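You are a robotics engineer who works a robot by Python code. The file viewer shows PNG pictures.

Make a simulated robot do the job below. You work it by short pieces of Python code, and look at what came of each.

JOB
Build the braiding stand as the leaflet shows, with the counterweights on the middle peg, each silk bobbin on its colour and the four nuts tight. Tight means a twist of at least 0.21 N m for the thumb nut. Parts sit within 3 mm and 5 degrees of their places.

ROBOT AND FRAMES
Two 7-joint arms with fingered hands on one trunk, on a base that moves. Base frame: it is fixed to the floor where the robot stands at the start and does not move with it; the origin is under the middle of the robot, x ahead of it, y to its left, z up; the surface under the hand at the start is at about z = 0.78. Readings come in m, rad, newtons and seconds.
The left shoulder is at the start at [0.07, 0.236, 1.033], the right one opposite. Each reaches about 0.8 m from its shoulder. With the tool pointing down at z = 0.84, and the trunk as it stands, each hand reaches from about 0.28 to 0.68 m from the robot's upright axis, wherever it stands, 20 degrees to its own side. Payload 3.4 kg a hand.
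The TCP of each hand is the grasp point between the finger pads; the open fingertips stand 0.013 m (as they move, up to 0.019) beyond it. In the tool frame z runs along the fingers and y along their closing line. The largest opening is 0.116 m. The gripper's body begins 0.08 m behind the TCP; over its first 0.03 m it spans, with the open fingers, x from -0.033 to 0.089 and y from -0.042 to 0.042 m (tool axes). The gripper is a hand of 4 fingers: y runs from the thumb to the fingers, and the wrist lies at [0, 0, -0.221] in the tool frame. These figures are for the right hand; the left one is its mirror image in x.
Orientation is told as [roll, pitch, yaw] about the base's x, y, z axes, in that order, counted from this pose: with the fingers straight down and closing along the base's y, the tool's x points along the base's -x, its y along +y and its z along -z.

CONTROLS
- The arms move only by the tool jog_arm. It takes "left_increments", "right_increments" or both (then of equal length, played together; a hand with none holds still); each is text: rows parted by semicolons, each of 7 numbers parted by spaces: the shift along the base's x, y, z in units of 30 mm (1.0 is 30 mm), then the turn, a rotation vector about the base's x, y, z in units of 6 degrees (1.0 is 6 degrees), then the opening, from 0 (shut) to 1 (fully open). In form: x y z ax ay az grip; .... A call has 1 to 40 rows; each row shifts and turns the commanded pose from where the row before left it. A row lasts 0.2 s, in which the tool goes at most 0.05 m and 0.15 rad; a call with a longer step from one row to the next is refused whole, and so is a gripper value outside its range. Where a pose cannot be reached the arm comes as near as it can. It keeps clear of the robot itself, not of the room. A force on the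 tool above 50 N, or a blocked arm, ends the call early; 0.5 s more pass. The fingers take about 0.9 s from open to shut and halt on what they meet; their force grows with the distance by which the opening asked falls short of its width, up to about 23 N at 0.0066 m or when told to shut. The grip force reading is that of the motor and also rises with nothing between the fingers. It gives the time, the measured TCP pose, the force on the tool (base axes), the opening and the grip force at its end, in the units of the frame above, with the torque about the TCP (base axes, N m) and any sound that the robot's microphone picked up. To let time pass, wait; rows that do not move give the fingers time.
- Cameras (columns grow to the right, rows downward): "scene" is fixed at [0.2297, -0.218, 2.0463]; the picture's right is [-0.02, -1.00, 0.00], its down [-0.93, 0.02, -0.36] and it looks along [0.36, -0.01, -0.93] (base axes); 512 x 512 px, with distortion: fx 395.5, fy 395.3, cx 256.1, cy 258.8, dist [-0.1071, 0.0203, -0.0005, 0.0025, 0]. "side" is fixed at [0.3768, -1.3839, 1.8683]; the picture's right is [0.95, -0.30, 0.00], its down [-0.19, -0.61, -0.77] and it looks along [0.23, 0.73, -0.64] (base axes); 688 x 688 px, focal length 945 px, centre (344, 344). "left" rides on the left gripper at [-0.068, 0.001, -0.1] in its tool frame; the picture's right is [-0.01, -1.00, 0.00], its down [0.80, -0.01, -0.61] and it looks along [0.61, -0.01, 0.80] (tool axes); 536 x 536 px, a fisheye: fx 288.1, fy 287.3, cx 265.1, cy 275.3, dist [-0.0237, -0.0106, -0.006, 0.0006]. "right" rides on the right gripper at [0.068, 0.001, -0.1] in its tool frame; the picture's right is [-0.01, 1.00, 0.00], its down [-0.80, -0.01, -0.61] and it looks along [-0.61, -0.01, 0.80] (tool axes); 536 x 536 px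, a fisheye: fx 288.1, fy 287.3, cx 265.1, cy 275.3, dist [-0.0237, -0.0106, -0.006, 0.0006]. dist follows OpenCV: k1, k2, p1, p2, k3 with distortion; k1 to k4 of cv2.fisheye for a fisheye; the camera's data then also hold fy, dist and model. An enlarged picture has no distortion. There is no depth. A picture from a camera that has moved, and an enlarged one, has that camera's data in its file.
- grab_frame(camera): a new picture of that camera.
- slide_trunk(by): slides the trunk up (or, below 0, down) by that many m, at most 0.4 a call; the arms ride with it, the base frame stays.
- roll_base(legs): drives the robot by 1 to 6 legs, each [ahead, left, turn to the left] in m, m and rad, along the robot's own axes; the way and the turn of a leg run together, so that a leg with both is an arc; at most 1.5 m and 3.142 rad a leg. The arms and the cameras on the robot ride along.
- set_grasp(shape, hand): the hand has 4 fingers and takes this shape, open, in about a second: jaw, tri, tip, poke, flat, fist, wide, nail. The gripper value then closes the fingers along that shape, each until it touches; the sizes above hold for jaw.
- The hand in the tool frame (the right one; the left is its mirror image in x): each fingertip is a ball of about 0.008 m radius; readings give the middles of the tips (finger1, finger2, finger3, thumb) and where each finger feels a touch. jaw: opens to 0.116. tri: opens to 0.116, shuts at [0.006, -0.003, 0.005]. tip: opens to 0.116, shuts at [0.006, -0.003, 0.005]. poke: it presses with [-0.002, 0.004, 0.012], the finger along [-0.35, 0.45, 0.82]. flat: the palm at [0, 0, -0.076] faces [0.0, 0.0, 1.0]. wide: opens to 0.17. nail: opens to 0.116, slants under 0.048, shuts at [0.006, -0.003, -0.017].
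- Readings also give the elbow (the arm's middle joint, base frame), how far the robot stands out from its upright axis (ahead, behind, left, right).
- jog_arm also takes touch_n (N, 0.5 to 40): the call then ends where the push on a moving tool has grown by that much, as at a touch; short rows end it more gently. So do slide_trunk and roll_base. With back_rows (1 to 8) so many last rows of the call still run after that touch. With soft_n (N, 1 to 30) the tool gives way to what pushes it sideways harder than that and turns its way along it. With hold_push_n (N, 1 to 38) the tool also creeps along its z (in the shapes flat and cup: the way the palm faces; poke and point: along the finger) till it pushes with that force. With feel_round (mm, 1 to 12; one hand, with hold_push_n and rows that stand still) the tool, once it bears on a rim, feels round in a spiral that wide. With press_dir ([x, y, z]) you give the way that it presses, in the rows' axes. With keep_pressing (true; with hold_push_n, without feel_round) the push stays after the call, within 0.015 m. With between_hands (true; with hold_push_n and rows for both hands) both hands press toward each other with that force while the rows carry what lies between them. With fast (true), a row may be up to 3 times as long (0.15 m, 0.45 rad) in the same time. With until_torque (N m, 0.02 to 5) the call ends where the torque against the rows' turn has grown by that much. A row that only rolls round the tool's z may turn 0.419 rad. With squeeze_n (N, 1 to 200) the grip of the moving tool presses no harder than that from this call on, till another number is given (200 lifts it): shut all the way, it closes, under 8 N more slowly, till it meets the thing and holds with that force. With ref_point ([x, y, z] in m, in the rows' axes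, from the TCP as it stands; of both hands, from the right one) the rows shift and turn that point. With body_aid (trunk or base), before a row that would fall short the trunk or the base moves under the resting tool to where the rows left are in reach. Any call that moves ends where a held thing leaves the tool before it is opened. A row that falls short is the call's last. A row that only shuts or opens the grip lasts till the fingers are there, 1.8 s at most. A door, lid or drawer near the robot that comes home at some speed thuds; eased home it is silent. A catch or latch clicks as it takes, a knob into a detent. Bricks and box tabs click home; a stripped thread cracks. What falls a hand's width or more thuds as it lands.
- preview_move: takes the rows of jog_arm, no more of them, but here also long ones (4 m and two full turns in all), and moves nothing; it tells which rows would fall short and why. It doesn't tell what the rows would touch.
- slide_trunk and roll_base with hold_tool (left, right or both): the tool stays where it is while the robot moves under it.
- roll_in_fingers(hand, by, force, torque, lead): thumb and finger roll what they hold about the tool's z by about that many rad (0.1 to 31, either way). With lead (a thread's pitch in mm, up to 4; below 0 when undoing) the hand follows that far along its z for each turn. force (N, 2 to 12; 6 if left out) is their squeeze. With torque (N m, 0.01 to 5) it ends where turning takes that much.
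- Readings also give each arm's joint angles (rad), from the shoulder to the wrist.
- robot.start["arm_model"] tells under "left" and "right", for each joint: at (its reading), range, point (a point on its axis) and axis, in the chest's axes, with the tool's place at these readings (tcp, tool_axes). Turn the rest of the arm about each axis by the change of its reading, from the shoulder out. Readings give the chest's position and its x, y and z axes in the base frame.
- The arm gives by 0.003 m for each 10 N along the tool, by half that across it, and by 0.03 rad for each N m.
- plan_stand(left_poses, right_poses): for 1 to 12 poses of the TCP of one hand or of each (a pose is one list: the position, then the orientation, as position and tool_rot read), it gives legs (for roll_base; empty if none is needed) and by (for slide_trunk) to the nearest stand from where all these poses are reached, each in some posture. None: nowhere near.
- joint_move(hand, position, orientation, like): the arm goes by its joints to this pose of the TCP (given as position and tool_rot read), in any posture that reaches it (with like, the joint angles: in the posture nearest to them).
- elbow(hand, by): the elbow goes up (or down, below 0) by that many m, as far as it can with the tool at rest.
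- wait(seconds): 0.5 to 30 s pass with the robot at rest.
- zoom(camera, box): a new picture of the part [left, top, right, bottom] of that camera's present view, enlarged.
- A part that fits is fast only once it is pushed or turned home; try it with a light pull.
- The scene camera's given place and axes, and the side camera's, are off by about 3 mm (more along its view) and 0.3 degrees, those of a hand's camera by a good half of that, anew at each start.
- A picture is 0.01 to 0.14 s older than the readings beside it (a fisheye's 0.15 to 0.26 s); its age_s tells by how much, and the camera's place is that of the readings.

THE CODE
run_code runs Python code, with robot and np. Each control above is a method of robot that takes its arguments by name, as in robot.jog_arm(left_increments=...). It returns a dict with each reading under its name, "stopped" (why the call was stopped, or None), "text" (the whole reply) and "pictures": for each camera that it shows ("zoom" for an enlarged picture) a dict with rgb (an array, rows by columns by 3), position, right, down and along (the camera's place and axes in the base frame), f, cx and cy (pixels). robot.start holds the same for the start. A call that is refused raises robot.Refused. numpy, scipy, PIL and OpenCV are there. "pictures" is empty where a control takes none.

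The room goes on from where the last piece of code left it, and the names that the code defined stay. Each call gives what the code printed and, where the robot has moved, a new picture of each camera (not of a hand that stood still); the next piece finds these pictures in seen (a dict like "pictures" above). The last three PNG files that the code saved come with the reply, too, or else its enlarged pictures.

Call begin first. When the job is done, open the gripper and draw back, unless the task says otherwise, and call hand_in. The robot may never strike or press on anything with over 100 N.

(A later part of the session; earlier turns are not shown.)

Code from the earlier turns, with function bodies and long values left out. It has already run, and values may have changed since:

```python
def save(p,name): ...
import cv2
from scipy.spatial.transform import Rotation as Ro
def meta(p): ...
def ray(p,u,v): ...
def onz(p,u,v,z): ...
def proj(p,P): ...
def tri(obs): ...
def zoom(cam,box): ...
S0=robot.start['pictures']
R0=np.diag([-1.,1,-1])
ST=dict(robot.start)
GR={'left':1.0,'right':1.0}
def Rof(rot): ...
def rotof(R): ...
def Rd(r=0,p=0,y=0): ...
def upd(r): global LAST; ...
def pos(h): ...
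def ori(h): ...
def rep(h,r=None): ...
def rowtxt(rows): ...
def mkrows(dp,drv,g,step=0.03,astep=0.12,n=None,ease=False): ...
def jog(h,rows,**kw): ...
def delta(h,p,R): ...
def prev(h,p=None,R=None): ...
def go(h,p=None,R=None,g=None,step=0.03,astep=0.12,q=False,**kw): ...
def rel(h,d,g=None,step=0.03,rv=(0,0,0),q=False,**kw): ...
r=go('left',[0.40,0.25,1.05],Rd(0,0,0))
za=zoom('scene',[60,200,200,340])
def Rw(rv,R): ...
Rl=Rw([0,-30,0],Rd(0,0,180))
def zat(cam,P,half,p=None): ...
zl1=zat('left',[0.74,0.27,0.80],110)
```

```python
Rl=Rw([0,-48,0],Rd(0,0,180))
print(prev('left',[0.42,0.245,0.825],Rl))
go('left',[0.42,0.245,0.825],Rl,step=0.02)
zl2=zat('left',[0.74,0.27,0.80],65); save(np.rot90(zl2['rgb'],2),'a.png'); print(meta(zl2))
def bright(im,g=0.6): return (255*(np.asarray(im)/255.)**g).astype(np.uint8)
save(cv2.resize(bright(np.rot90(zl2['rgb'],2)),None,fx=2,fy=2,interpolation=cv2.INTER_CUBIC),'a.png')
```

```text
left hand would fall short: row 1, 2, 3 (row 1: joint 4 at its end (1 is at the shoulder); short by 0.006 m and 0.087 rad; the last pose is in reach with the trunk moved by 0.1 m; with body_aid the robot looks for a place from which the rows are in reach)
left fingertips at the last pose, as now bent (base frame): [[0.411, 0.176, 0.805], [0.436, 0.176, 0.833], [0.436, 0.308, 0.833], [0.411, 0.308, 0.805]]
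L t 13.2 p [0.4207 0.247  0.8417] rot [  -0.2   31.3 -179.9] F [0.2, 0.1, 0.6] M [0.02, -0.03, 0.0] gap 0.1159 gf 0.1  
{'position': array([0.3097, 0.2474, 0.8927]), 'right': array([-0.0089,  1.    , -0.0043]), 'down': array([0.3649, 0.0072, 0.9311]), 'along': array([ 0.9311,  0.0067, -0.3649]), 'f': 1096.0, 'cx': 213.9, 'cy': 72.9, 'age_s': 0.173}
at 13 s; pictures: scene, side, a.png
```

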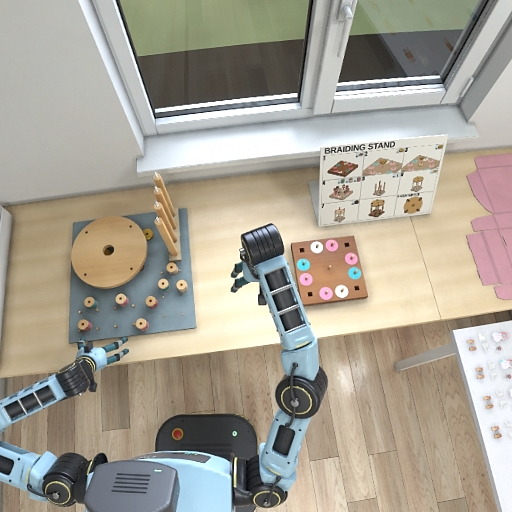

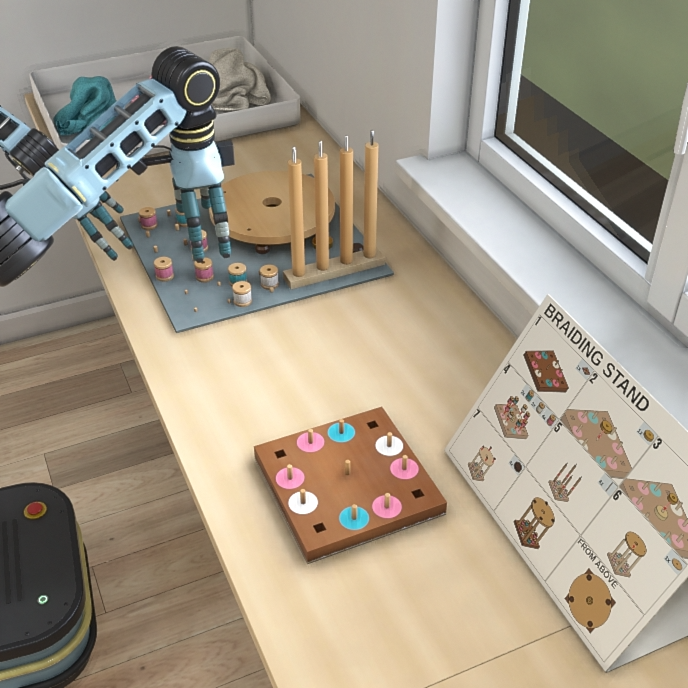

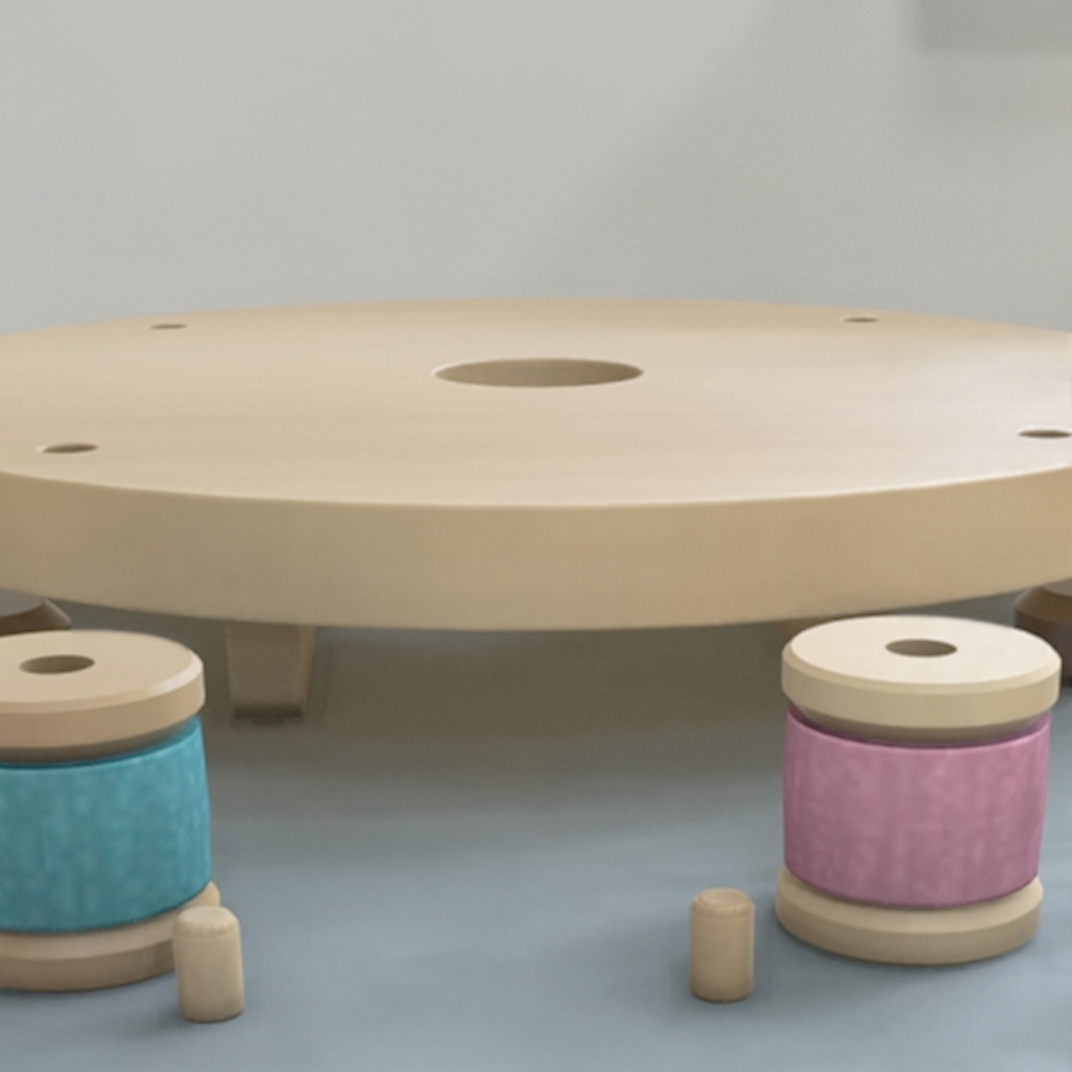

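```python
_go=go
def go(h,p=None,R=None,g=None,check=True,**kw):
    if check:
        t=prev(h,p,R)
        if not t.startswith('every row is in reach'):
            raise RuntimeError(t.split('\n')[0])
    return _go(h,p,R,g,**kw)
r=upd(robot.slide_trunk(by=0.10,hold_tool='left')); rep('left'); rep('right'); print(ST['left_joint angles'],ST['left_elbow'])
print(prev('left',[0.44,0.245,0.83],Rl))
```

```text
L t 15.4 p [0.4209 0.247  0.8412] rot [   0.    31.3 -179.9] F [0.1, 0.7, 0.3] M [0.02, -0.03, -0.01] gap 0.1159 gf 0.0  
R t 15.4 p [ 0.5278 -0.2358  1.2299] rot [-0.1  0.1 -0.1] F [-0.4, -0.4, 0.8] M [-0.01, 0.01, -0.03] gap 0.1158 gf 0.1  
[1.864, 1.306, -2.295, 2.436, -2.443, 1.068, 2.967] [0.1662, 0.4947, 1.1439]
left hand would fall short: row 2 (row 2: joint 5, 7 at its end (1 is at the shoulder); short by 0.006 m and 0.087 rad; another posture of the arm reaches the last pose; with body_aid the robot looks for a place from which the rows are in reach)
left fingertips at the last pose, as now bent (base frame): [[0.431, 0.179, 0.814], [0.456, 0.179, 0.842], [0.456, 0.311, 0.842], [0.431, 0.311, 0.814]]
at 15 s; pictures: scene, right, side
```

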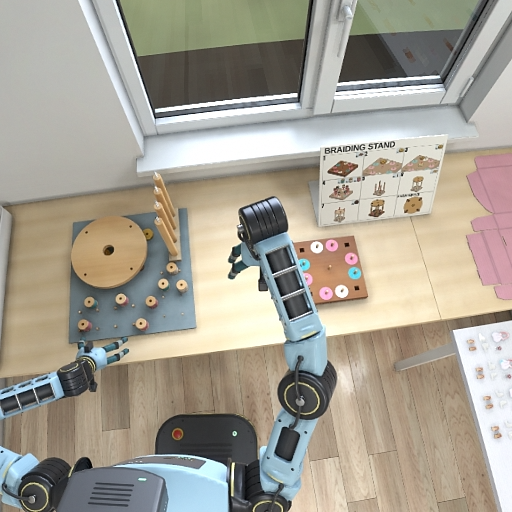

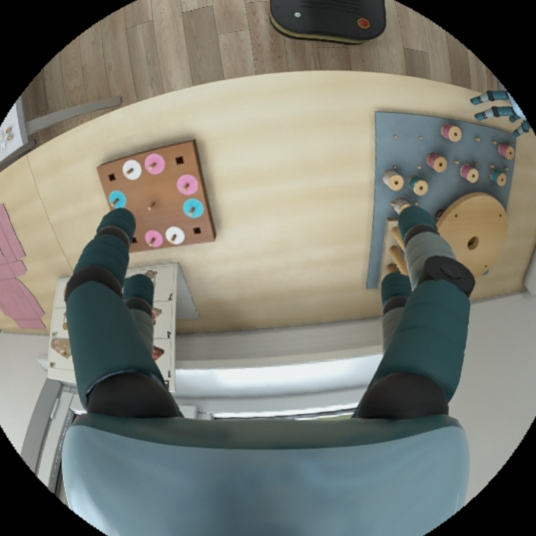

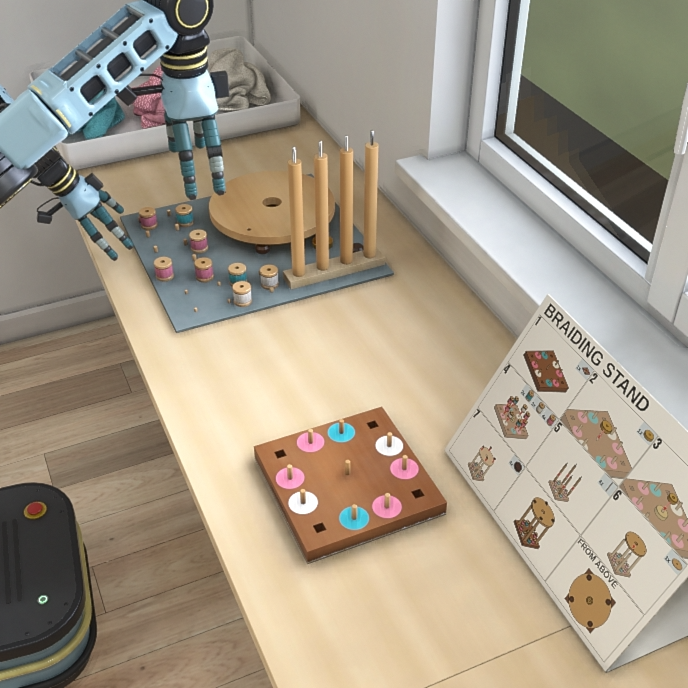

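```python
go('left',[0.45,0.25,1.0],Rw([0,-10,0],Rd(0,0,180)))
print(ST['left_joint angles'])
zt=0.8324
for nm,pts in {'rim':[(46,200),(197,63),(325,185),(100,91),(290,97),(285,268),(73,275)],'hole':[(162,184),(205,184),(184,164),(184,205)],'h4':[(103,120),(265,101),(268,250),(98,272)]}.items():
    P=np.array([onz(za,u,v,zt) for u,v in pts]); print(nm,P)
    A=np.c_[2*P[:,:2],np.ones(len(P))]; s=np.linalg.lstsq(A,(P[:,:2]**2).sum(1),rcond=None)[0]; print(s[:2],np.sqrt(s[2]+s[0]**2+s[1]**2))
print(onz(za,180,191,0.797))
ims=[]
for s in ['tri','tip','wide','nail','jaw']:
    r=upd(robot.set_grasp(shape=s,hand='right')); print(s,r['right_fingertips'],r['right_finger_gap'])
    a=zat('side',pos('right')+[0,0,0.04],70)['rgb']
    r=jog('right',[[0,0,0,0,0,0,0.0]]); print('  shut',r['right_fingertips'],r['right_finger_gap'])
    b=zat('side',pos('right')+[0,0,0.04],70)['rgb']
    ims.append(np.vstack([cv2.resize(a,(400,400)),cv2.resize(b,(400,400))]))
jog('right',[[0,0,0,0,0,0,1.0]])
save(np.hstack(ims),'a.png')
```

```text
L t 17.3 p [0.4505 0.2485 1.0019] rot [   0.1    9.9 -179.9] F [0.5, 0.4, 0.5] M [0.02, -0.02, 0.03] gap 0.1159 gf 0.1  
[2.04, 1.121, -1.817, 2.044, -1.447, 1.531, 2.478]
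rim [[0.729  0.3999 0.8324]
 [0.872  0.273  0.8324]
 [0.7388 0.1364 0.8324]
 [0.8433 0.3645 0.8324]
 [0.8327 0.1779 0.8324]
 [0.6558 0.167  0.8324]
 [0.6531 0.3633 0.8324]]
[0.7427 0.2699] 0.13212118932832345
hole [[0.7431 0.2918 0.8324]
 [0.7423 0.2508 0.8324]
 [0.7635 0.2732 0.8324]
 [0.7211 0.2683 0.8324]]
[0.7422 0.2713] 0.020928990789664273
h4 [[0.8118 0.3573 0.8324]
 [0.8289 0.202  0.8324]
 [0.674  0.1845 0.8324]
 [0.6556 0.3405 0.8324]]
[0.7423 0.2713] 0.11073073496744917
[0.7503 0.2881 0.797 ]
tri [[0.0191, 0.0663, 0.0057], [-0.0187, 0.0655, 0.0045], [-0.019, -0.0656, 0.0051], [0.0189, -0.0662, 0.0053]] 0.1158
  shut [[0.0185, 0.0069, 0.0038], [-0.0186, 0.0052, 0.0036], [-0.0192, -0.0053, 0.0043], [0.0187, -0.0028, 0.0043]] 0.0
tip [[0.0186, 0.0595, 0.0067], [-0.0187, 0.0621, 0.0052], [-0.0188, -0.062, 0.0057], [0.0191, -0.062, 0.006]] 0.1143
  shut [[0.0188, 0.0068, 0.0055], [-0.0196, 0.0062, 0.0049], [-0.0184, -0.0057, 0.0053], [0.0189, -0.0054, 0.0046]] 0.0
wide [[0.0193, 0.0877, -0.0079], [-0.0193, 0.0881, -0.0082], [-0.0189, -0.0884, -0.0083], [0.0191, -0.0904, -0.0109]] 0.1687
  shut [[0.0183, 0.0135, 0.0044], [-0.0187, 0.0189, 0.0052], [-0.018, -0.0185, 0.0054], [0.0191, -0.0047, 0.0052]] 0.0053
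nail [[0.0187, 0.0638, 0.0056], [-0.0192, 0.0645, 0.0049], [-0.0192, -0.0635, 0.0047], [0.0184, -0.0651, 0.0046]] 0.1155
  shut [[0.0188, 0.0067, -0.0159], [-0.0192, 0.007, -0.017], [-0.0192, -0.0076, -0.0168], [0.0192, -0.0051, -0.0177]] 0.0002
jaw [[0.0186, 0.0621, 0.0056], [-0.019, 0.0631, 0.006], [-0.0196, -0.0624, 0.0063], [0.0186, -0.0625, 0.0061]] 0.1144
  shut [[0.0185, 0.0073, 0.0054], [-0.0189, 0.006, 0.0037], [-0.0189, -0.0063, 0.0037], [0.0193, -0.004, 0.0055]] 0.0
at 47 s; pictures: scene, left, side, a.png
```

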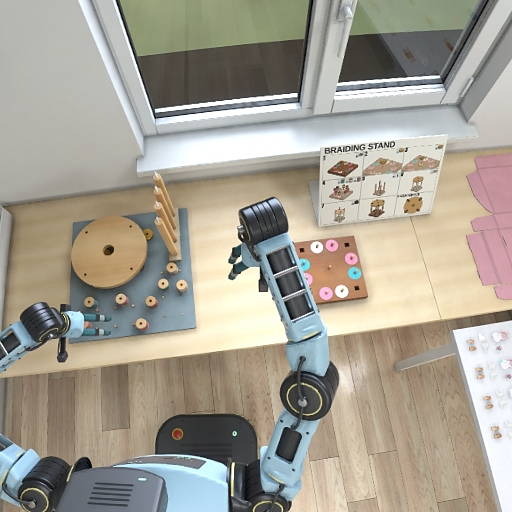

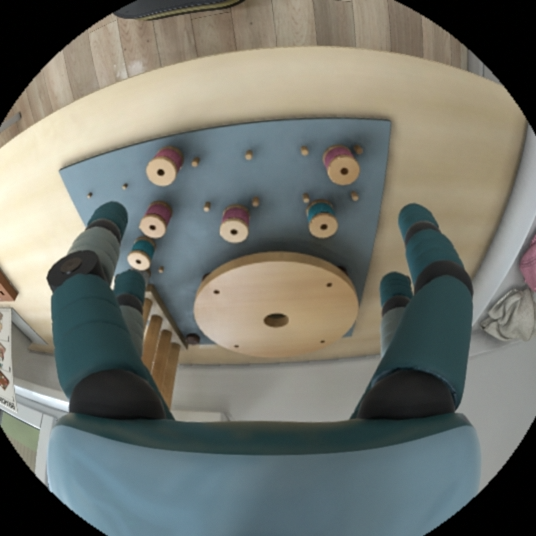

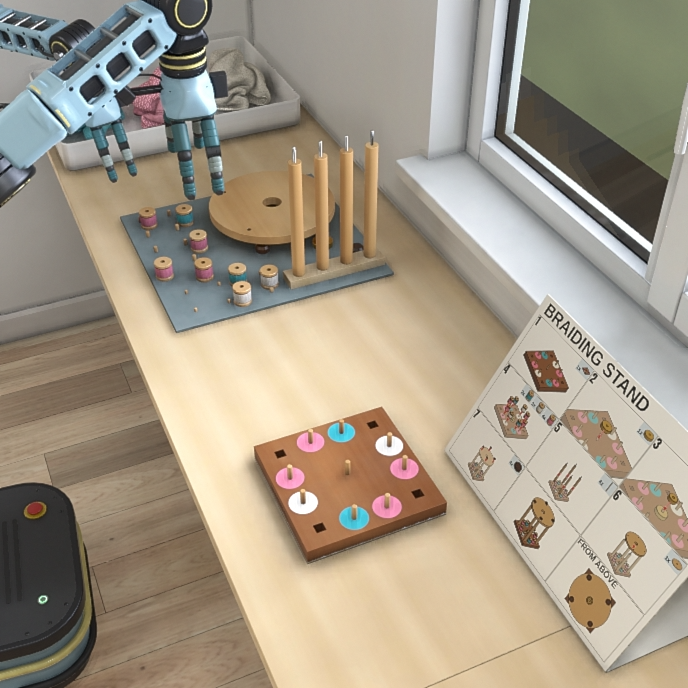

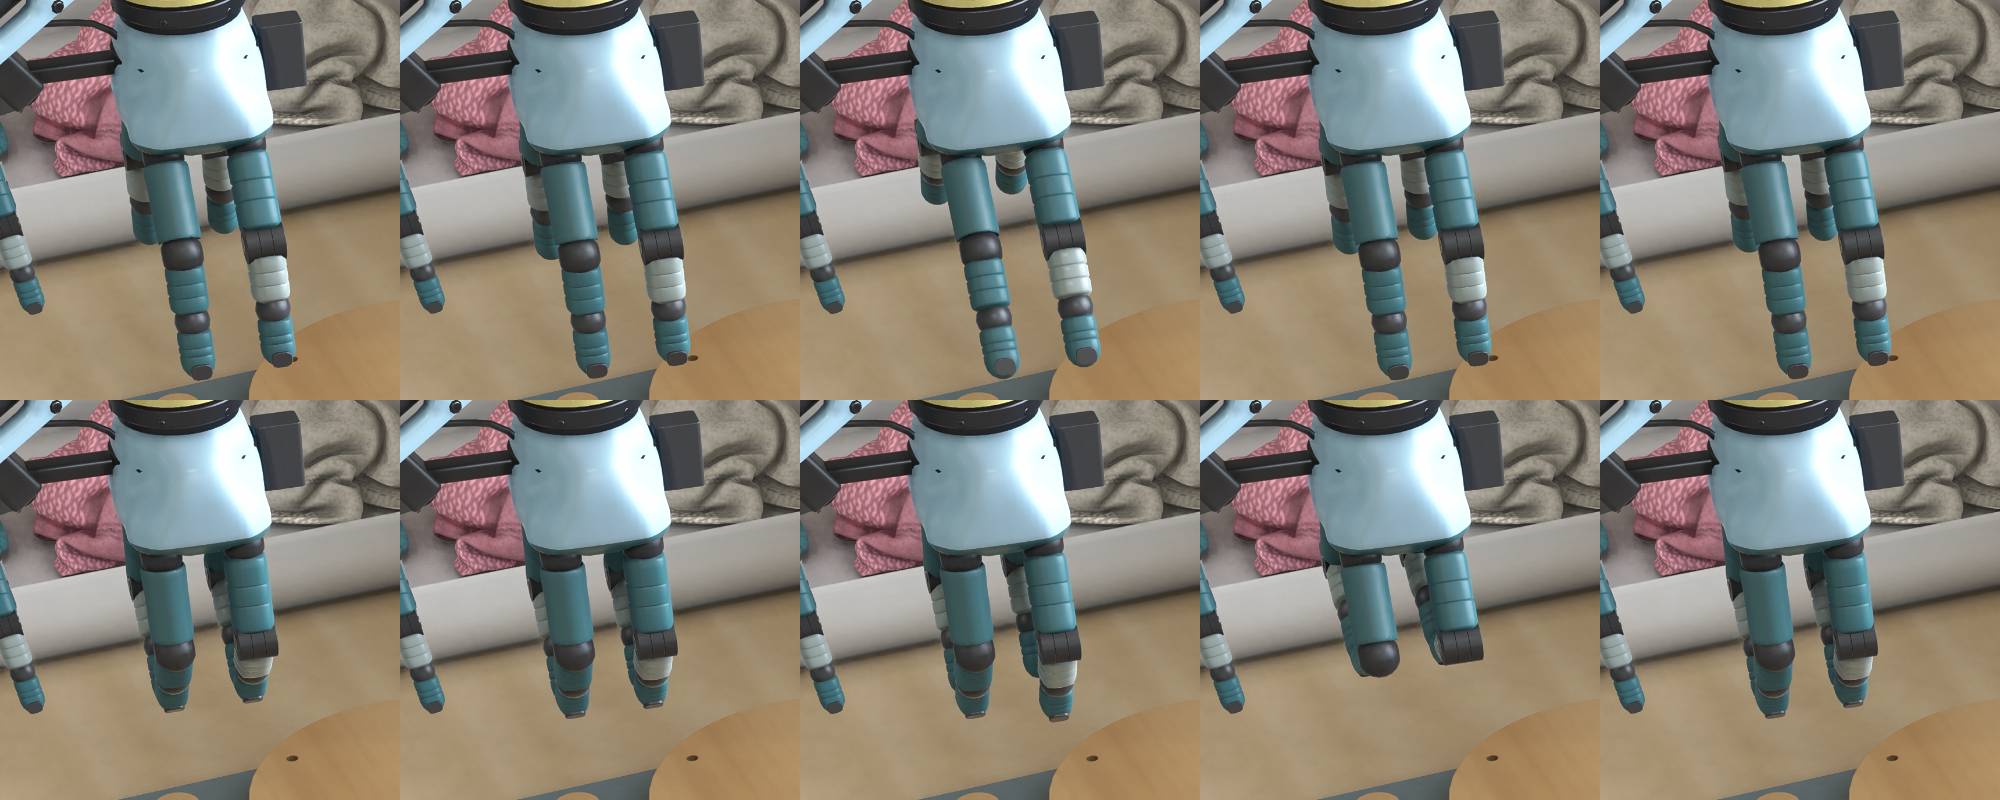

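```python
p0=np.array([0.48,-0.25,1.10])
cam=np.array(S0['side']['position']); d=p0-cam; d/=np.linalg.norm(d)
zx=np.array([0,0,-1.])-d*(-d[2]); zx/=np.linalg.norm(zx)
xx=-d; Rv=np.c_[xx,np.cross(zx,xx),zx]; print(np.degrees(rotof(Rv)))
print(prev('right',p0,Rv))
xx=d; Rv2=np.c_[xx,np.cross(zx,xx),zx]; print(np.degrees(rotof(Rv2)))
print(prev('right',p0,Rv2))
```

```text
[-0.     34.0108 84.7996]
every row is in reach
right fingertips at the last pose, as now bent (base frame): [[0.412, -0.263, 1.107], [0.416, -0.232, 1.086], [0.546, -0.243, 1.086], [0.544, -0.275, 1.107]]
[  0.     -34.0108 -95.2004]
right hand would fall short: row 8, 9, 10, 11, 12 (row 8: joint 3, 7 at its end (1 is at the shoulder); short by 0.012 m and 0.14 rad; another posture of the arm reaches the last pose; with body_aid the robot looks for a place from which the rows are in reach)
right fingertips at the last pose, as now bent (base frame): [[0.546, -0.243, 1.086], [0.542, -0.275, 1.107], [0.413, -0.263, 1.107], [0.414, -0.232, 1.086]]
at 47 s; pictures: scene, side
```

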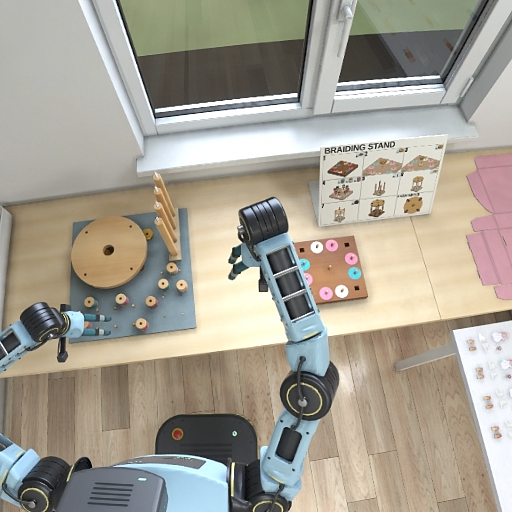

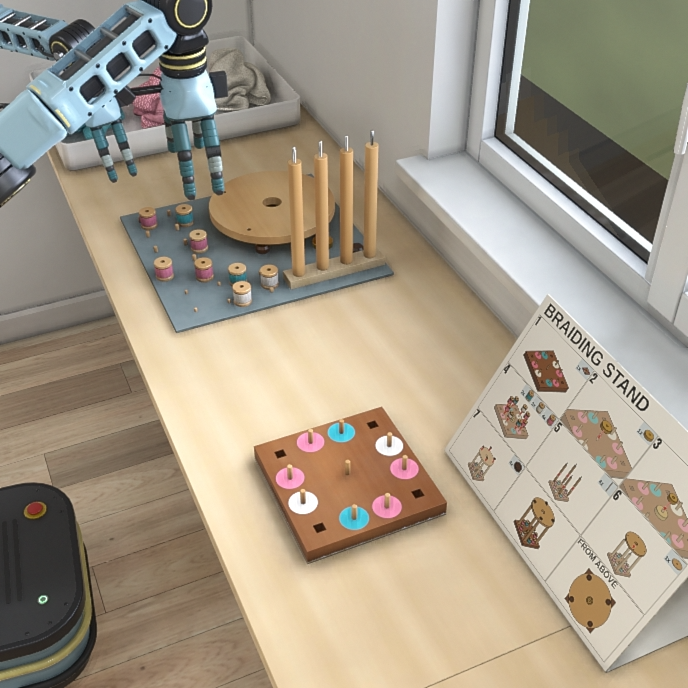

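```python
go('right',p0,Rv)
def grip(h,g,**kw):
    return jog(h,[[0,0,0,0,0,0,g]],**kw)
def prof():
    z=zat('side',pos('right')-ori('right')[:,2]*0.035,75)
    im=z['rgb'].copy(); R=ori('right'); P=pos('right')
    for yy in np.arange(-0.08,0.081,0.02):
        for zz in np.arange(-0.08,0.021,0.02):
            u,v=proj(z,P+R@[0.019,yy,zz]); cv2.circle(im,(int(u),int(v)),2,(255,0,0),-1)
    return cv2.resize(im,(480,480))
ims=[]
for g in [1,0.6,0.3,0.15]:
    grip('right',g); jog('right',[[0,0,0,0,0,0,g]]*3); ims.append(prof()); print(g,ST['right_fingertips'],ST['right_finger_gap'])
upd(robot.set_grasp(shape='wide',hand='right'))
for g in [1,0.65]:
    grip('right',g); jog('right',[[0,0,0,0,0,0,g]]*3); ims.append(prof()); print(g,ST['right_fingertips'],ST['right_finger_gap'])
upd(robot.set_grasp(shape='nail',hand='right'))
for g in [0.3,0.15]:
    grip('right',g); jog('right',[[0,0,0,0,0,0,g]]*3); ims.append(prof()); print(g,ST['right_fingertips'],ST['right_finger_gap'])
upd(robot.set_grasp(shape='jaw',hand='right')); GR['right']=1
save(np.vstack([np.hstack(ims[:4]),np.hstack(ims[4:])]),'a.png')
```

```text
R t 50.6 p [ 0.4784 -0.2496  1.1024] rot [ 0.4 34.3 84.9] F [0.2, -0.6, -0.5] M [0.03, -0.01, 0.01] gap 0.1157 gf 0.1  
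1 [[0.0194, 0.0663, 0.0058], [-0.0187, 0.0653, 0.0048], [-0.0194, -0.0663, 0.0053], [0.019, -0.0665, 0.0053]] 0.1157
0.6 [[0.0194, 0.0432, 0.005], [-0.0191, 0.0431, 0.0057], [-0.0192, -0.043, 0.005], [0.0182, -0.0433, 0.005]] 0.0698
0.3 [[0.0198, 0.0251, 0.0045], [-0.0188, 0.0252, 0.0045], [-0.0189, -0.0253, 0.0046], [0.0195, -0.026, 0.0052]] 0.0334
0.15 [[0.0195, 0.0162, 0.005], [-0.0192, 0.0169, 0.0052], [-0.0181, -0.0158, 0.0052], [0.0195, -0.0168, 0.0046]] 0.017
1 [[0.0191, 0.0954, -0.013], [-0.019, 0.0936, -0.0135], [-0.0193, -0.0959, -0.014], [0.0197, -0.0942, -0.0133]] 0.1699
0.65 [[0.0187, 0.063, 0.0051], [-0.0186, 0.0633, 0.0053], [-0.019, -0.0626, 0.0052], [0.019, -0.0628, 0.0048]] 0.1102
0.3 [[0.0185, 0.0248, -0.0174], [-0.0185, 0.0243, -0.0164], [-0.0187, -0.0251, -0.0163], [0.0192, -0.0257, -0.0176]] 0.0347
0.15 [[0.0191, 0.0159, -0.0164], [-0.0189, 0.0158, -0.0172], [-0.0187, -0.0164, -0.0168], [0.0191, -0.017, -0.0169]] 0.0171
at 68 s; pictures: scene, right, side, a.png
```

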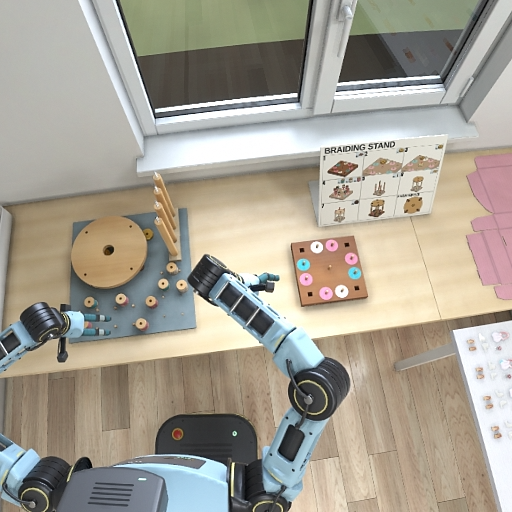

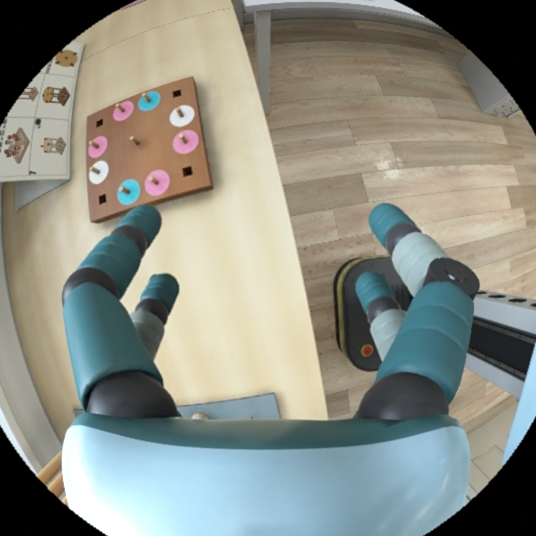

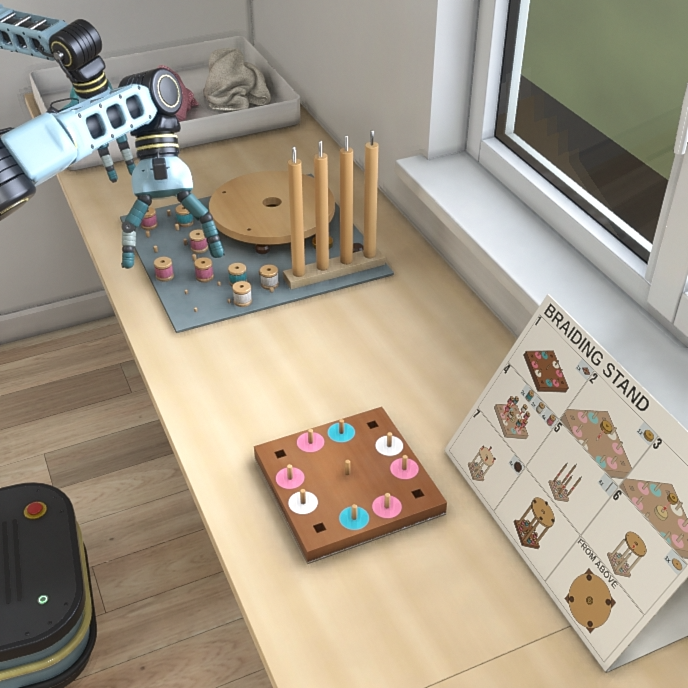

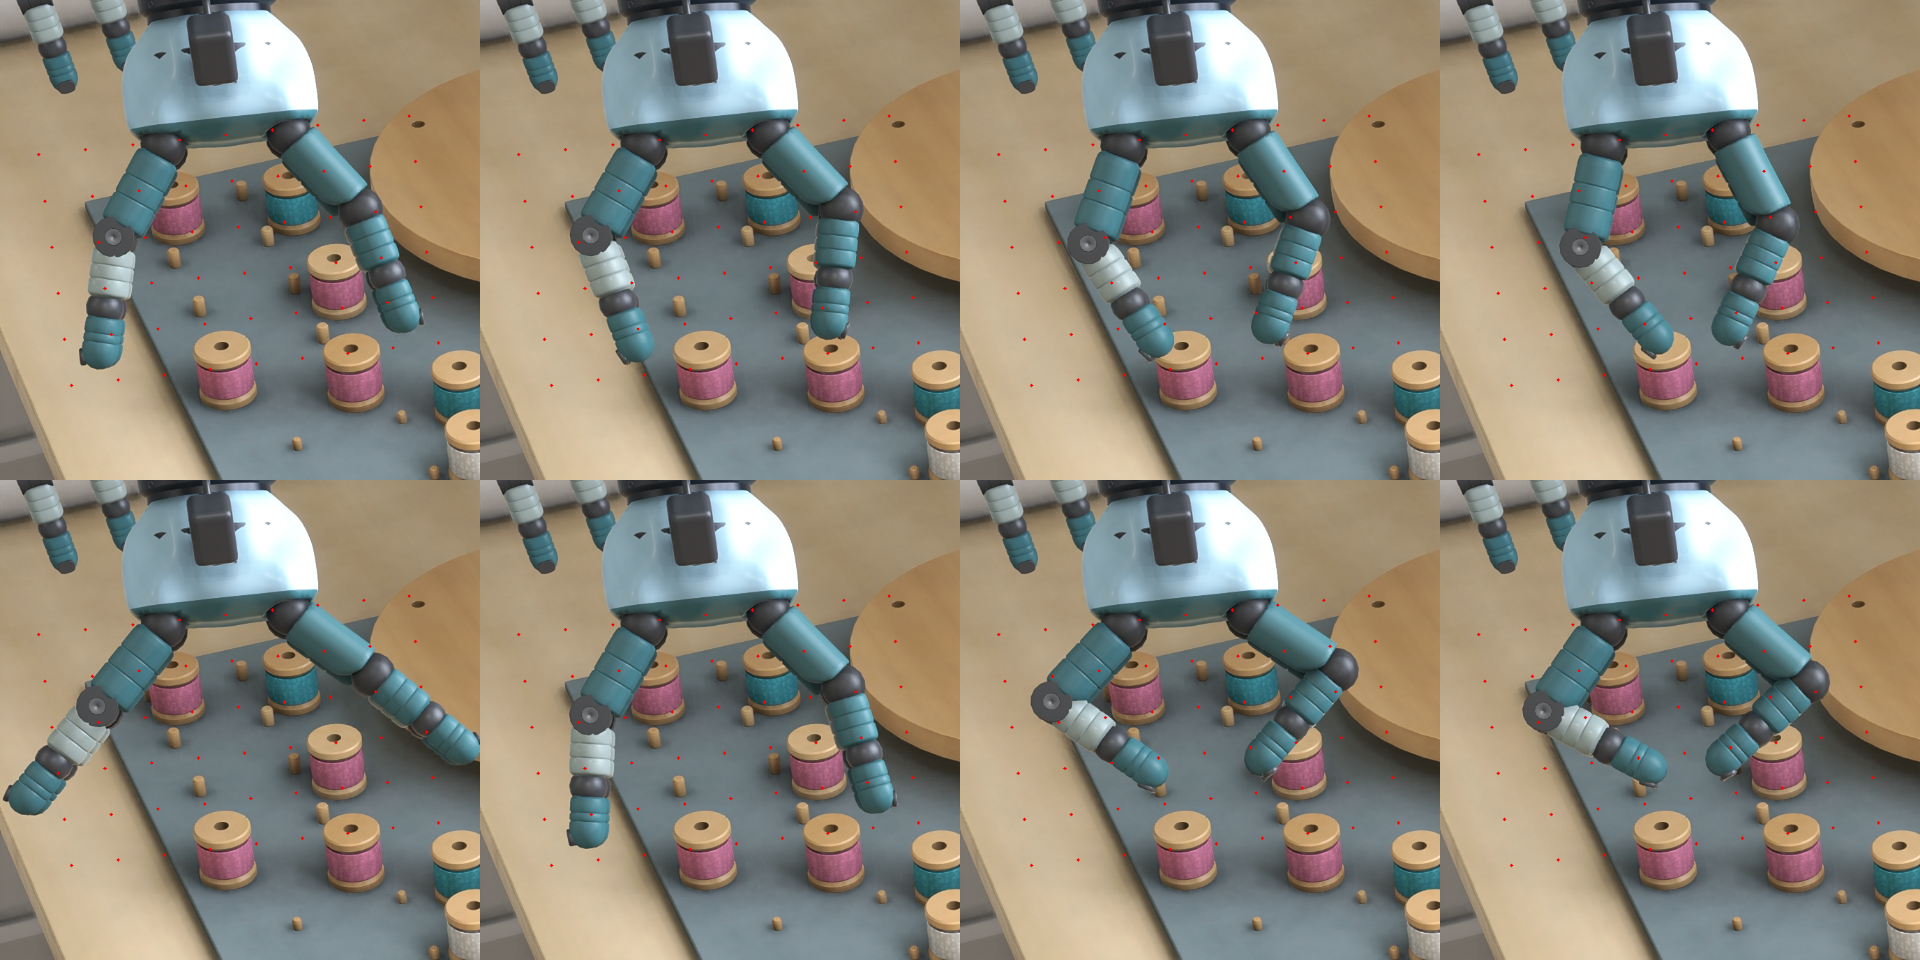

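```python
go('right',[0.45,-0.32,1.10],Rd(0,0,0))
print(onz(S0['scene'],397,367,0.0),onz(S0['scene'],455,330,0.74),onz(S0['scene'],500,500,0.74))
go('left',[0.40,0.26,1.08],Rd(0,0,179))
r=upd(robot.roll_base(legs=[[0.15,0,0]])); print(r['text'])
```

```text
R t 71.7 p [ 0.4513 -0.3223  1.0983] rot [-0.3 -0.2 -0.2] F [-0.3, 0.3, -1.1] M [-0.01, 0.01, 0.01] gap 0.1157 gf 0.0  
[ 0.4142 -0.9409  0.    ] [ 0.4616 -0.8984  0.74  ] [-0.07   -0.9533  0.74  ]
L t 73.0 p [0.4007 0.2607 1.0827] rot [  0.2   0.4 178.8] F [-0.7, -0.1, 1.0] M [0.01, -0.04, -0.03] gap 0.1159 gf 0.0  
time: 75.2
left_position: [0.5463, 0.2607, 1.0828]
left_tool_rot: [0.004, -0.001, 3.116]
left_contact_force: [0.2, -0.3, 0.3]
left_moment: [0.01, 0.02, -0.01]
left_finger_gap: 0.1159
left_grip_force: 0.0
left_shape: jaw
left_fingertips: [[-0.0192, 0.0669, 0.005], [0.0192, 0.0665, 0.0055], [0.0185, -0.0662, 0.0043], [-0.0184, -0.066, 0.0052]]
left_joint angles: [2.203, 1.107, -1.742, 1.955, -1.155, 1.827, 2.426]
left_elbow: [0.3384, 0.4663, 1.2176]
right_position: [0.5953, -0.3226, 1.0987]
right_tool_rot: [-0.006, -0.006, -0.002]
right_contact_force: [0.3, -0.8, 0.5]
right_moment: [0.04, -0.02, 0.0]
right_finger_gap: 0.1157
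right_grip_force: 0.0
right_shape: jaw
right_fingertips: [[0.0186, 0.0661, 0.0047], [-0.0189, 0.0665, 0.0046], [-0.0187, -0.0656, 0.0045], [0.019, -0.0667, 0.0049]]
right_joint angles: [2.545, 0.991, -2.239, 1.669, -1.082, 1.721, 2.114]
right_elbow: [0.3228, -0.4546, 1.2605]
trunk travel left (down, up): [-0.639, 0.301]
robot x, y, heading: [0.1475, -0.0015, 0.0]
stands out: [0.499, 0.263, 0.536, 0.527]
chest position: [0.1473, 0.0006, 1.1323]
chest axes: [[1.0, 0.0, -0.0016], [0.0, 1.0, 0.0001], [0.0016, -0.0001, 1.0]]
at 75 s; pictures: scene, right, left, side
```

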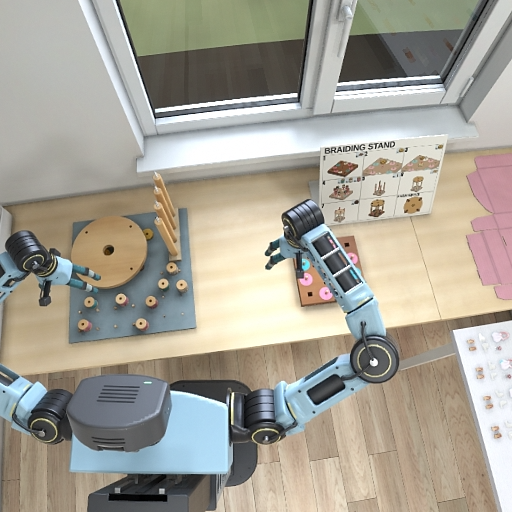

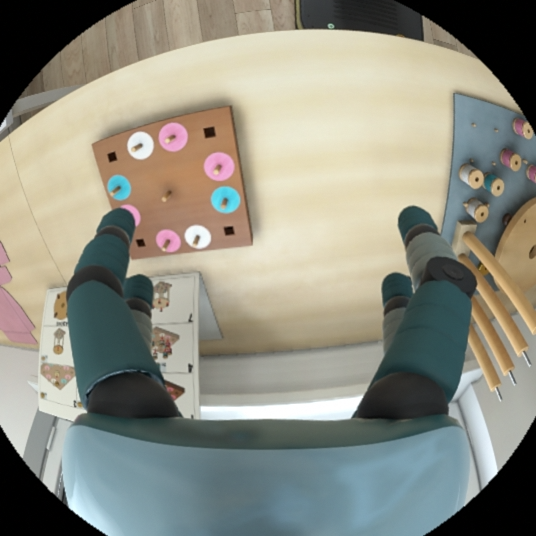

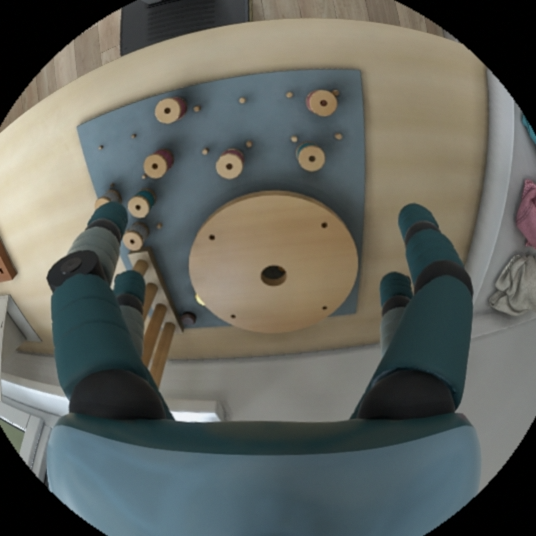

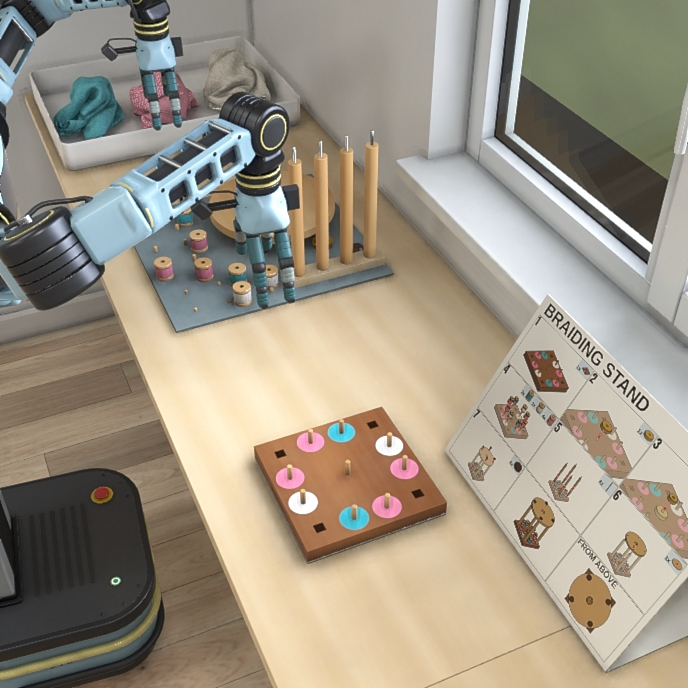

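```python
from scipy.optimize import least_squares
from scipy.ndimage import map_coordinates, gaussian_filter
RAW={c:meta(S0[c]) for c in S0}
def frame(cam): return robot.grab_frame(camera=cam)['pictures'][cam]
def zpts(cam,P,pad=6,p=None):
    p=p or frame(cam); uv=np.atleast_2d(proj(p,P)); n=p['rgb'].shape[0]
    lo=uv.min(0)-pad; hi=uv.max(0)+pad; c=(lo+hi)/2; half=min(max(hi-lo)/2,n/2-1)
    l=min(max(c[0]-half,0),n-2*half); t=min(max(c[1]-half,0),n-2*half)
    z=zoom(cam,[l,t,l+2*half,t+2*half])
    if cam in('left','right'): z['tcp']=pos(cam); z['R']=ori(cam)
    z['cam']=cam
    return z
def camR(p):
    M=np.c_[p['right'],p['down'],p['along']]; U,_,Vt=np.linalg.svd(M); return U@Vt
def withpose(p,x):
    q=dict(p); R=Ro.from_rotvec(x[3:6]).as_matrix()@camR(p)
    q['position']=np.array(p['position'])+x[:3]; q['right'],q['down'],q['along']=R.T; return q
def circ(c,r,n=48,a0=0,a1=360):
    a=np.radians(np.linspace(a0,a1,n,endpoint=(a1-a0)<360)); N=np.c_[np.cos(a),np.sin(a),0*a]
    return np.array(c)+r*N,N
def sm(p):
    if 'sm' not in p: p['sm']=gaussian_filter(p['rgb'].astype(float),(0.8,0.8,0))
    return p['sm']
def edges(p,P,N,w=0.003,thr=6,sign=0,k=41):
    # search along 3D normals N; returns pixel positions, ok mask, strength
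    t=np.linspace(-w,w,k); Q=P[:,None]+N[:,None]*t[None,:,None]
    uv=proj(p,Q.reshape(-1,3)).reshape(len(P),k,2); im=sm(p); H,W=im.shape[:2]
    V=np.stack([map_coordinates(im[...,c],[uv[...,1],uv[...,0]],order=1,mode='nearest') for c in range(3)],-1)
    dl=np.linalg.norm(uv[:,-1]-uv[:,0],axis=1)[:,None]/(k-1)
    G=np.gradient(V,axis=1)/dl[...,None]
    g=np.linalg.norm(G,axis=2) if sign==0 else sign*G.sum(2)/1.732
    g=gaussian_filter(g,(0,0.7))
    i=g[:,1:-1].argmax(1)+1; ar=np.arange(len(P)); a,b,c=g[ar,i-1],g[ar,i],g[ar,i+1]
    off=np.clip(0.5*(a-c)/np.minimum(a-2*b+c,-1e-9),-1,1); tt=t[i]+off*(t[1]-t[0])
    E=np.atleast_2d(proj(p,P+N*tt[:,None]))
    ok=(b>thr)&(i>1)&(i<k-2)&(uv.min((1,2))>1)&(uv[...,0].max(1)<W-2)&(uv[...,1].max(1)<H-2)
    return E,ok,b
def onzv(p,E,z):
    d=np.c_[(E[:,0]-p['cx'])/p['f'],(E[:,1]-p['cy'])/p['f'],np.ones(len(E))]@camR(p).T
    o=np.array(p['position']); return o+d*((z-o[2])/d[:,2])[:,None]
BC=np.array([0.6702,-0.4701,0.8075]); BYAW=np.radians(6.1)
a_,b_=0.0818,0.026
PEG={'wF':(a_,b_),'pF':(a_,-b_),'pR':(b_,-a_),'tR':(-b_,-a_),'wN':(-a_,-b_),'pN':(-a_,b_),'pL':(-b_,a_),'tL':(b_,a_)}
SOC={'sFL':(.0783,.0783),'sFR':(.0783,-.0783),'sNR':(-.0783,-.0783),'sNL':(-.0783,.0783)}
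def bp(uv,dz=0):
    c,s=np.cos(BYAW),np.sin(BYAW); return BC+np.array([c*uv[0]-s*uv[1],s*uv[0]+c*uv[1],dz])
def draw(z,Ps,col=(255,0,0),im=None,s=2):
    im=cv2.resize(z['rgb'],None,fx=s,fy=s,interpolation=cv2.INTER_CUBIC) if im is None else im
    Ps=np.atleast_2d(Ps); uv=np.atleast_2d(proj(z,Ps)) if Ps.shape[1]==3 else Ps
    for u,v in uv:
        if abs(u)<5000 and abs(v)<5000: cv2.circle(im,(int(round((u+.5)*s-.5)),int(round((v+.5)*s-.5))),1,col,-1)
    return im
ALLC=np.vstack([circ(bp(v),0.0215,24)[0] for v in PEG.values()])
views=[]
for p_,y_ in [([0.67,-0.47,1.0],0),([0.66,-0.46,0.98],60),([0.66,-0.47,1.0],120),([0.66,-0.47,1.0],175)]:
    try: go('right',p_,Rd(0,0,y_))
    except RuntimeError as e: print(e); continue
    z=zpts('right',ALLC); views.append(z); print(z['f'])
save(np.hstack([draw(z,ALLC,s=1) for z in views]),'a.png')
```

```text
R t 77.7 p [ 0.6726 -0.4694  1.0007] rot [-0.1  0.3 -0.1] F [0.4, 0.8, -0.8] M [0.01, 0.02, 0.0] gap 0.1157 gf 0.1  
476.3
R t 80.0 p [ 0.6599 -0.4597  0.9784] rot [-0.1 -0.2 60.2] F [0.1, -0.6, -1.0] M [0.0, 0.02, 0.04] gap 0.1157 gf 0.0  
452.3
R t 82.2 p [ 0.6598 -0.4703  1.0016] rot [  0.3  -0.3 119.9] F [-0.4, 0.6, -1.0] M [0.0, 0.01, -0.02] gap 0.1157 gf 0.0  
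447.4
R t 84.4 p [ 0.6596 -0.4694  0.9988] rot [ -0.3   0.  175.1] F [0.0, -0.1, 0.7] M [-0.02, -0.03, 0.03] gap 0.1157 gf 0.0  
447.0
at 84 s; pictures: scene, right, side
```

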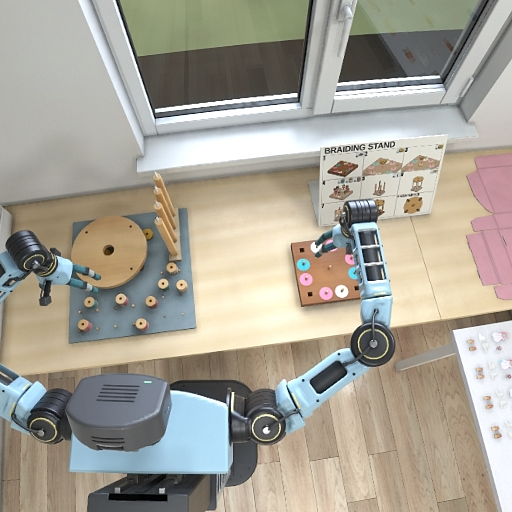

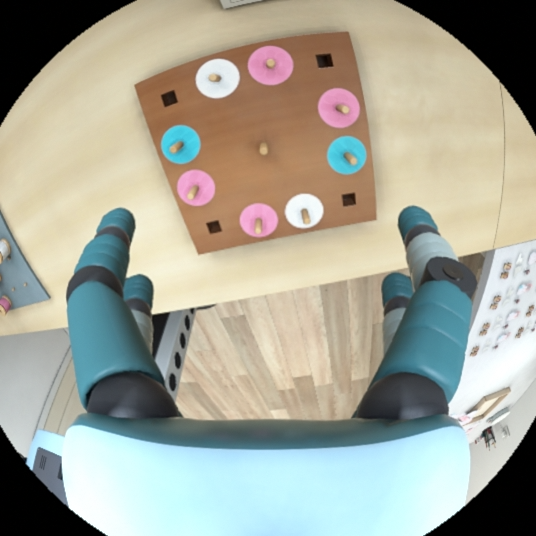

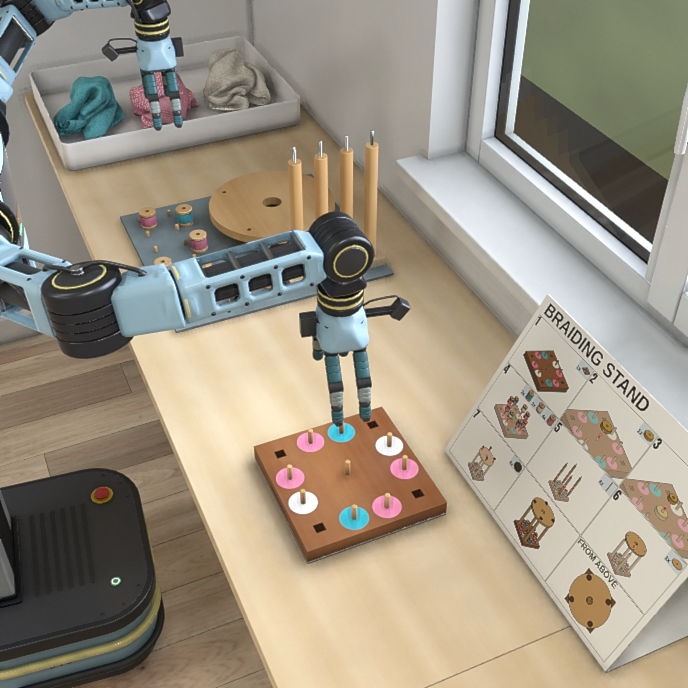

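```python
def tile(ims,nc=2,maxw=1900):
    h=max(i.shape[0] for i in ims); w=max(i.shape[1] for i in ims)
    ims=[np.pad(i,((0,h-i.shape[0]),(0,w-i.shape[1]),(0,0))) for i in ims]
    while len(ims)%nc: ims.append(np.zeros_like(ims[0]))
    T=np.vstack([np.hstack(ims[i:i+nc]) for i in range(0,len(ims),nc)])
    s=min(1,maxw/max(T.shape[:2]))
    return cv2.resize(T,None,fx=s,fy=s,interpolation=cv2.INTER_AREA) if s<1 else T
RC=0.0215
def basefit(z,keys=None,ws=(0.006,0.003,0.0015),x0=None,dof=6,thr=8):
    keys=keys or list(PEG); x=np.zeros(6) if x0 is None else np.array(x0,float); sm(z)
    for w in ws:
        q=withpose(z,x); Es=[];Cs=[]
        for k in keys:
            c=bp(PEG[k]); P,N=circ(c,RC,48); E,ok,b=edges(q,P,N,w=w,thr=thr,sign=-1)
            Es.append(E[ok]); Cs+= [c]*ok.sum()
        E=np.vstack(Es); C=np.array(Cs)
        def f(y):
            xx=np.r_[y,x[len(y):]]; q=withpose(z,xx); return np.r_[(np.linalg.norm(onzv(q,E,BC[2])-C,axis=1)-RC)*1000,xx[3:]*20]
        s=least_squares(f,x[:dof],loss='cauchy',f_scale=0.3,x_scale=0.001); x=np.r_[s.x,x[dof:]]
    r=s.fun[:-3]
    return x,E,C,r
ims=[];FITS=[]
for z in views:
    x,E,C,r=basefit(z); FITS.append((x,E,C,r)); print(x[:3]*1000,np.degrees(x[3:]),len(E),np.median(r),np.median(abs(r)))
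    ims.append(draw(z,E,(0,255,0),draw(z,ALLC)))
save(tile(ims),'a.png')
```

```text
[-2.1993 -2.43   -0.7454] [-0.2701 -0.1202 -0.2404] 384 -0.30767014726216724 0.30914991791997426
[-3.2642 -0.2063  1.2789] [-0.2155  0.1512 -3.0226] 384 -0.29659804055455835 0.29659804055455835
[-0.3363 -2.5293 -0.6349] [-0.0671  0.1039 -2.2426] 384 -0.2732582680378993 0.2732582680378993
[ 0.687  -1.8424 -0.6869] [ 0.0853  0.4114 -2.0674] 384 -0.2726115691665965 0.2770519723091485
at 84 s; pictures: a.png
```

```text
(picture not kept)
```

```python
def wait(s=0.6): return upd(robot.wait(seconds=s))
RC=0.0212
views=[];FITS=[]
for p_,y_ in [(None,None),([0.66,-0.47,1.0],120),([0.66,-0.46,0.98],60),([0.67,-0.47,1.0],0),([0.65,-0.47,0.95],0),([0.67,-0.47,1.05],45),([0.67,-0.47,1.0],90)]:
    if p_: go('right',p_,Rd(0,0,y_),q=True)
    wait(); rep('right')
    z=zpts('right',ALLC); views.append(z)
    x,E,C,r=basefit(z); FITS.append((x,E,C,r)); print('   ',x[:3]*1000,np.degrees(x[3:]),len(E),np.median(r),np.median(abs(r)))
save(draw(z,E,(0,255,0),draw(z,ALLC)),'a.png')
```

```text
R t 85.0 p [ 0.6595 -0.4694  0.9988] rot [ -0.3   0.  175. ] F [-1.0, -0.1, -0.2] M [-0.01, 0.01, -0.03] gap 0.1157 gf 0.0  
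    [-0.0061  0.243  -1.7602] [ 0.1065  0.1988 -0.1354] 384 -0.05261004290384348 0.10594448348144603
R t 87.6 p [ 0.6606 -0.4699  0.9997] rot [  0.3   0.2 120.1] F [0.1, -0.5, 0.5] M [0.02, -0.02, 0.02] gap 0.1157 gf 0.1  
    [ 1.0972 -1.761  -1.1244] [ 0.051   0.2208 -0.0894] 384 -0.041103283825517575 0.09438169368125235
R t 90.4 p [ 0.6605 -0.4609  0.9804] rot [-0.3  0.2 59.9] F [0.0, -0.2, 0.0] M [0.01, 0.02, 0.02] gap 0.1157 gf 0.1  
    [-1.2493 -2.952  -1.9534] [-0.0208 -0.0765 -0.2276] 384 -0.051606853683451234 0.10134491833454704
R t 93.2 p [ 0.6694 -0.4708  0.9988] rot [0.1 0.1 0. ] F [-0.3, 0.1, 0.6] M [-0.01, 0.0, 0.0] gap 0.1157 gf 0.1  
    [-1.1418 -0.4416 -1.9061] [-0.1685 -0.1539 -0.2303] 384 -0.05394052548128754 0.10451088461618623
R t 94.7 p [ 0.6488 -0.4669  0.9512] rot [0.1 0.1 0. ] F [-0.1, 0.2, 0.2] M [0.0, 0.0, 0.0] gap 0.1157 gf 0.1  
    [-1.8582 -2.1112 -0.5959] [-0.2648 -0.1325 -0.1251] 381 -0.04934379255882443 0.09559208673266817
R t 97.1 p [ 0.6712 -0.4722  1.0469] rot [ 0.1 -0.1 44.9] F [0.5, -0.1, 0.7] M [0.0, 0.0, -0.03] gap 0.1157 gf 0.0  
    [-0.958  -1.63   -1.4814] [-0.2088 -0.102  -0.1459] 384 -0.06093138383854099 0.09633864228611455
R t 99.5 p [ 0.6693 -0.4703  1.0018] rot [ 0.2 -0.2 90.1] F [0.0, 0.3, -0.7] M [0.0, -0.02, 0.0] gap 0.1157 gf 0.0  
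    [-0.4504 -1.5965 -1.6366] [-0.0475 -0.0597 -0.089 ] 384 -0.048800597677685006 0.1019752813517065
at 99 s; pictures: scene, right, side, a.png
```

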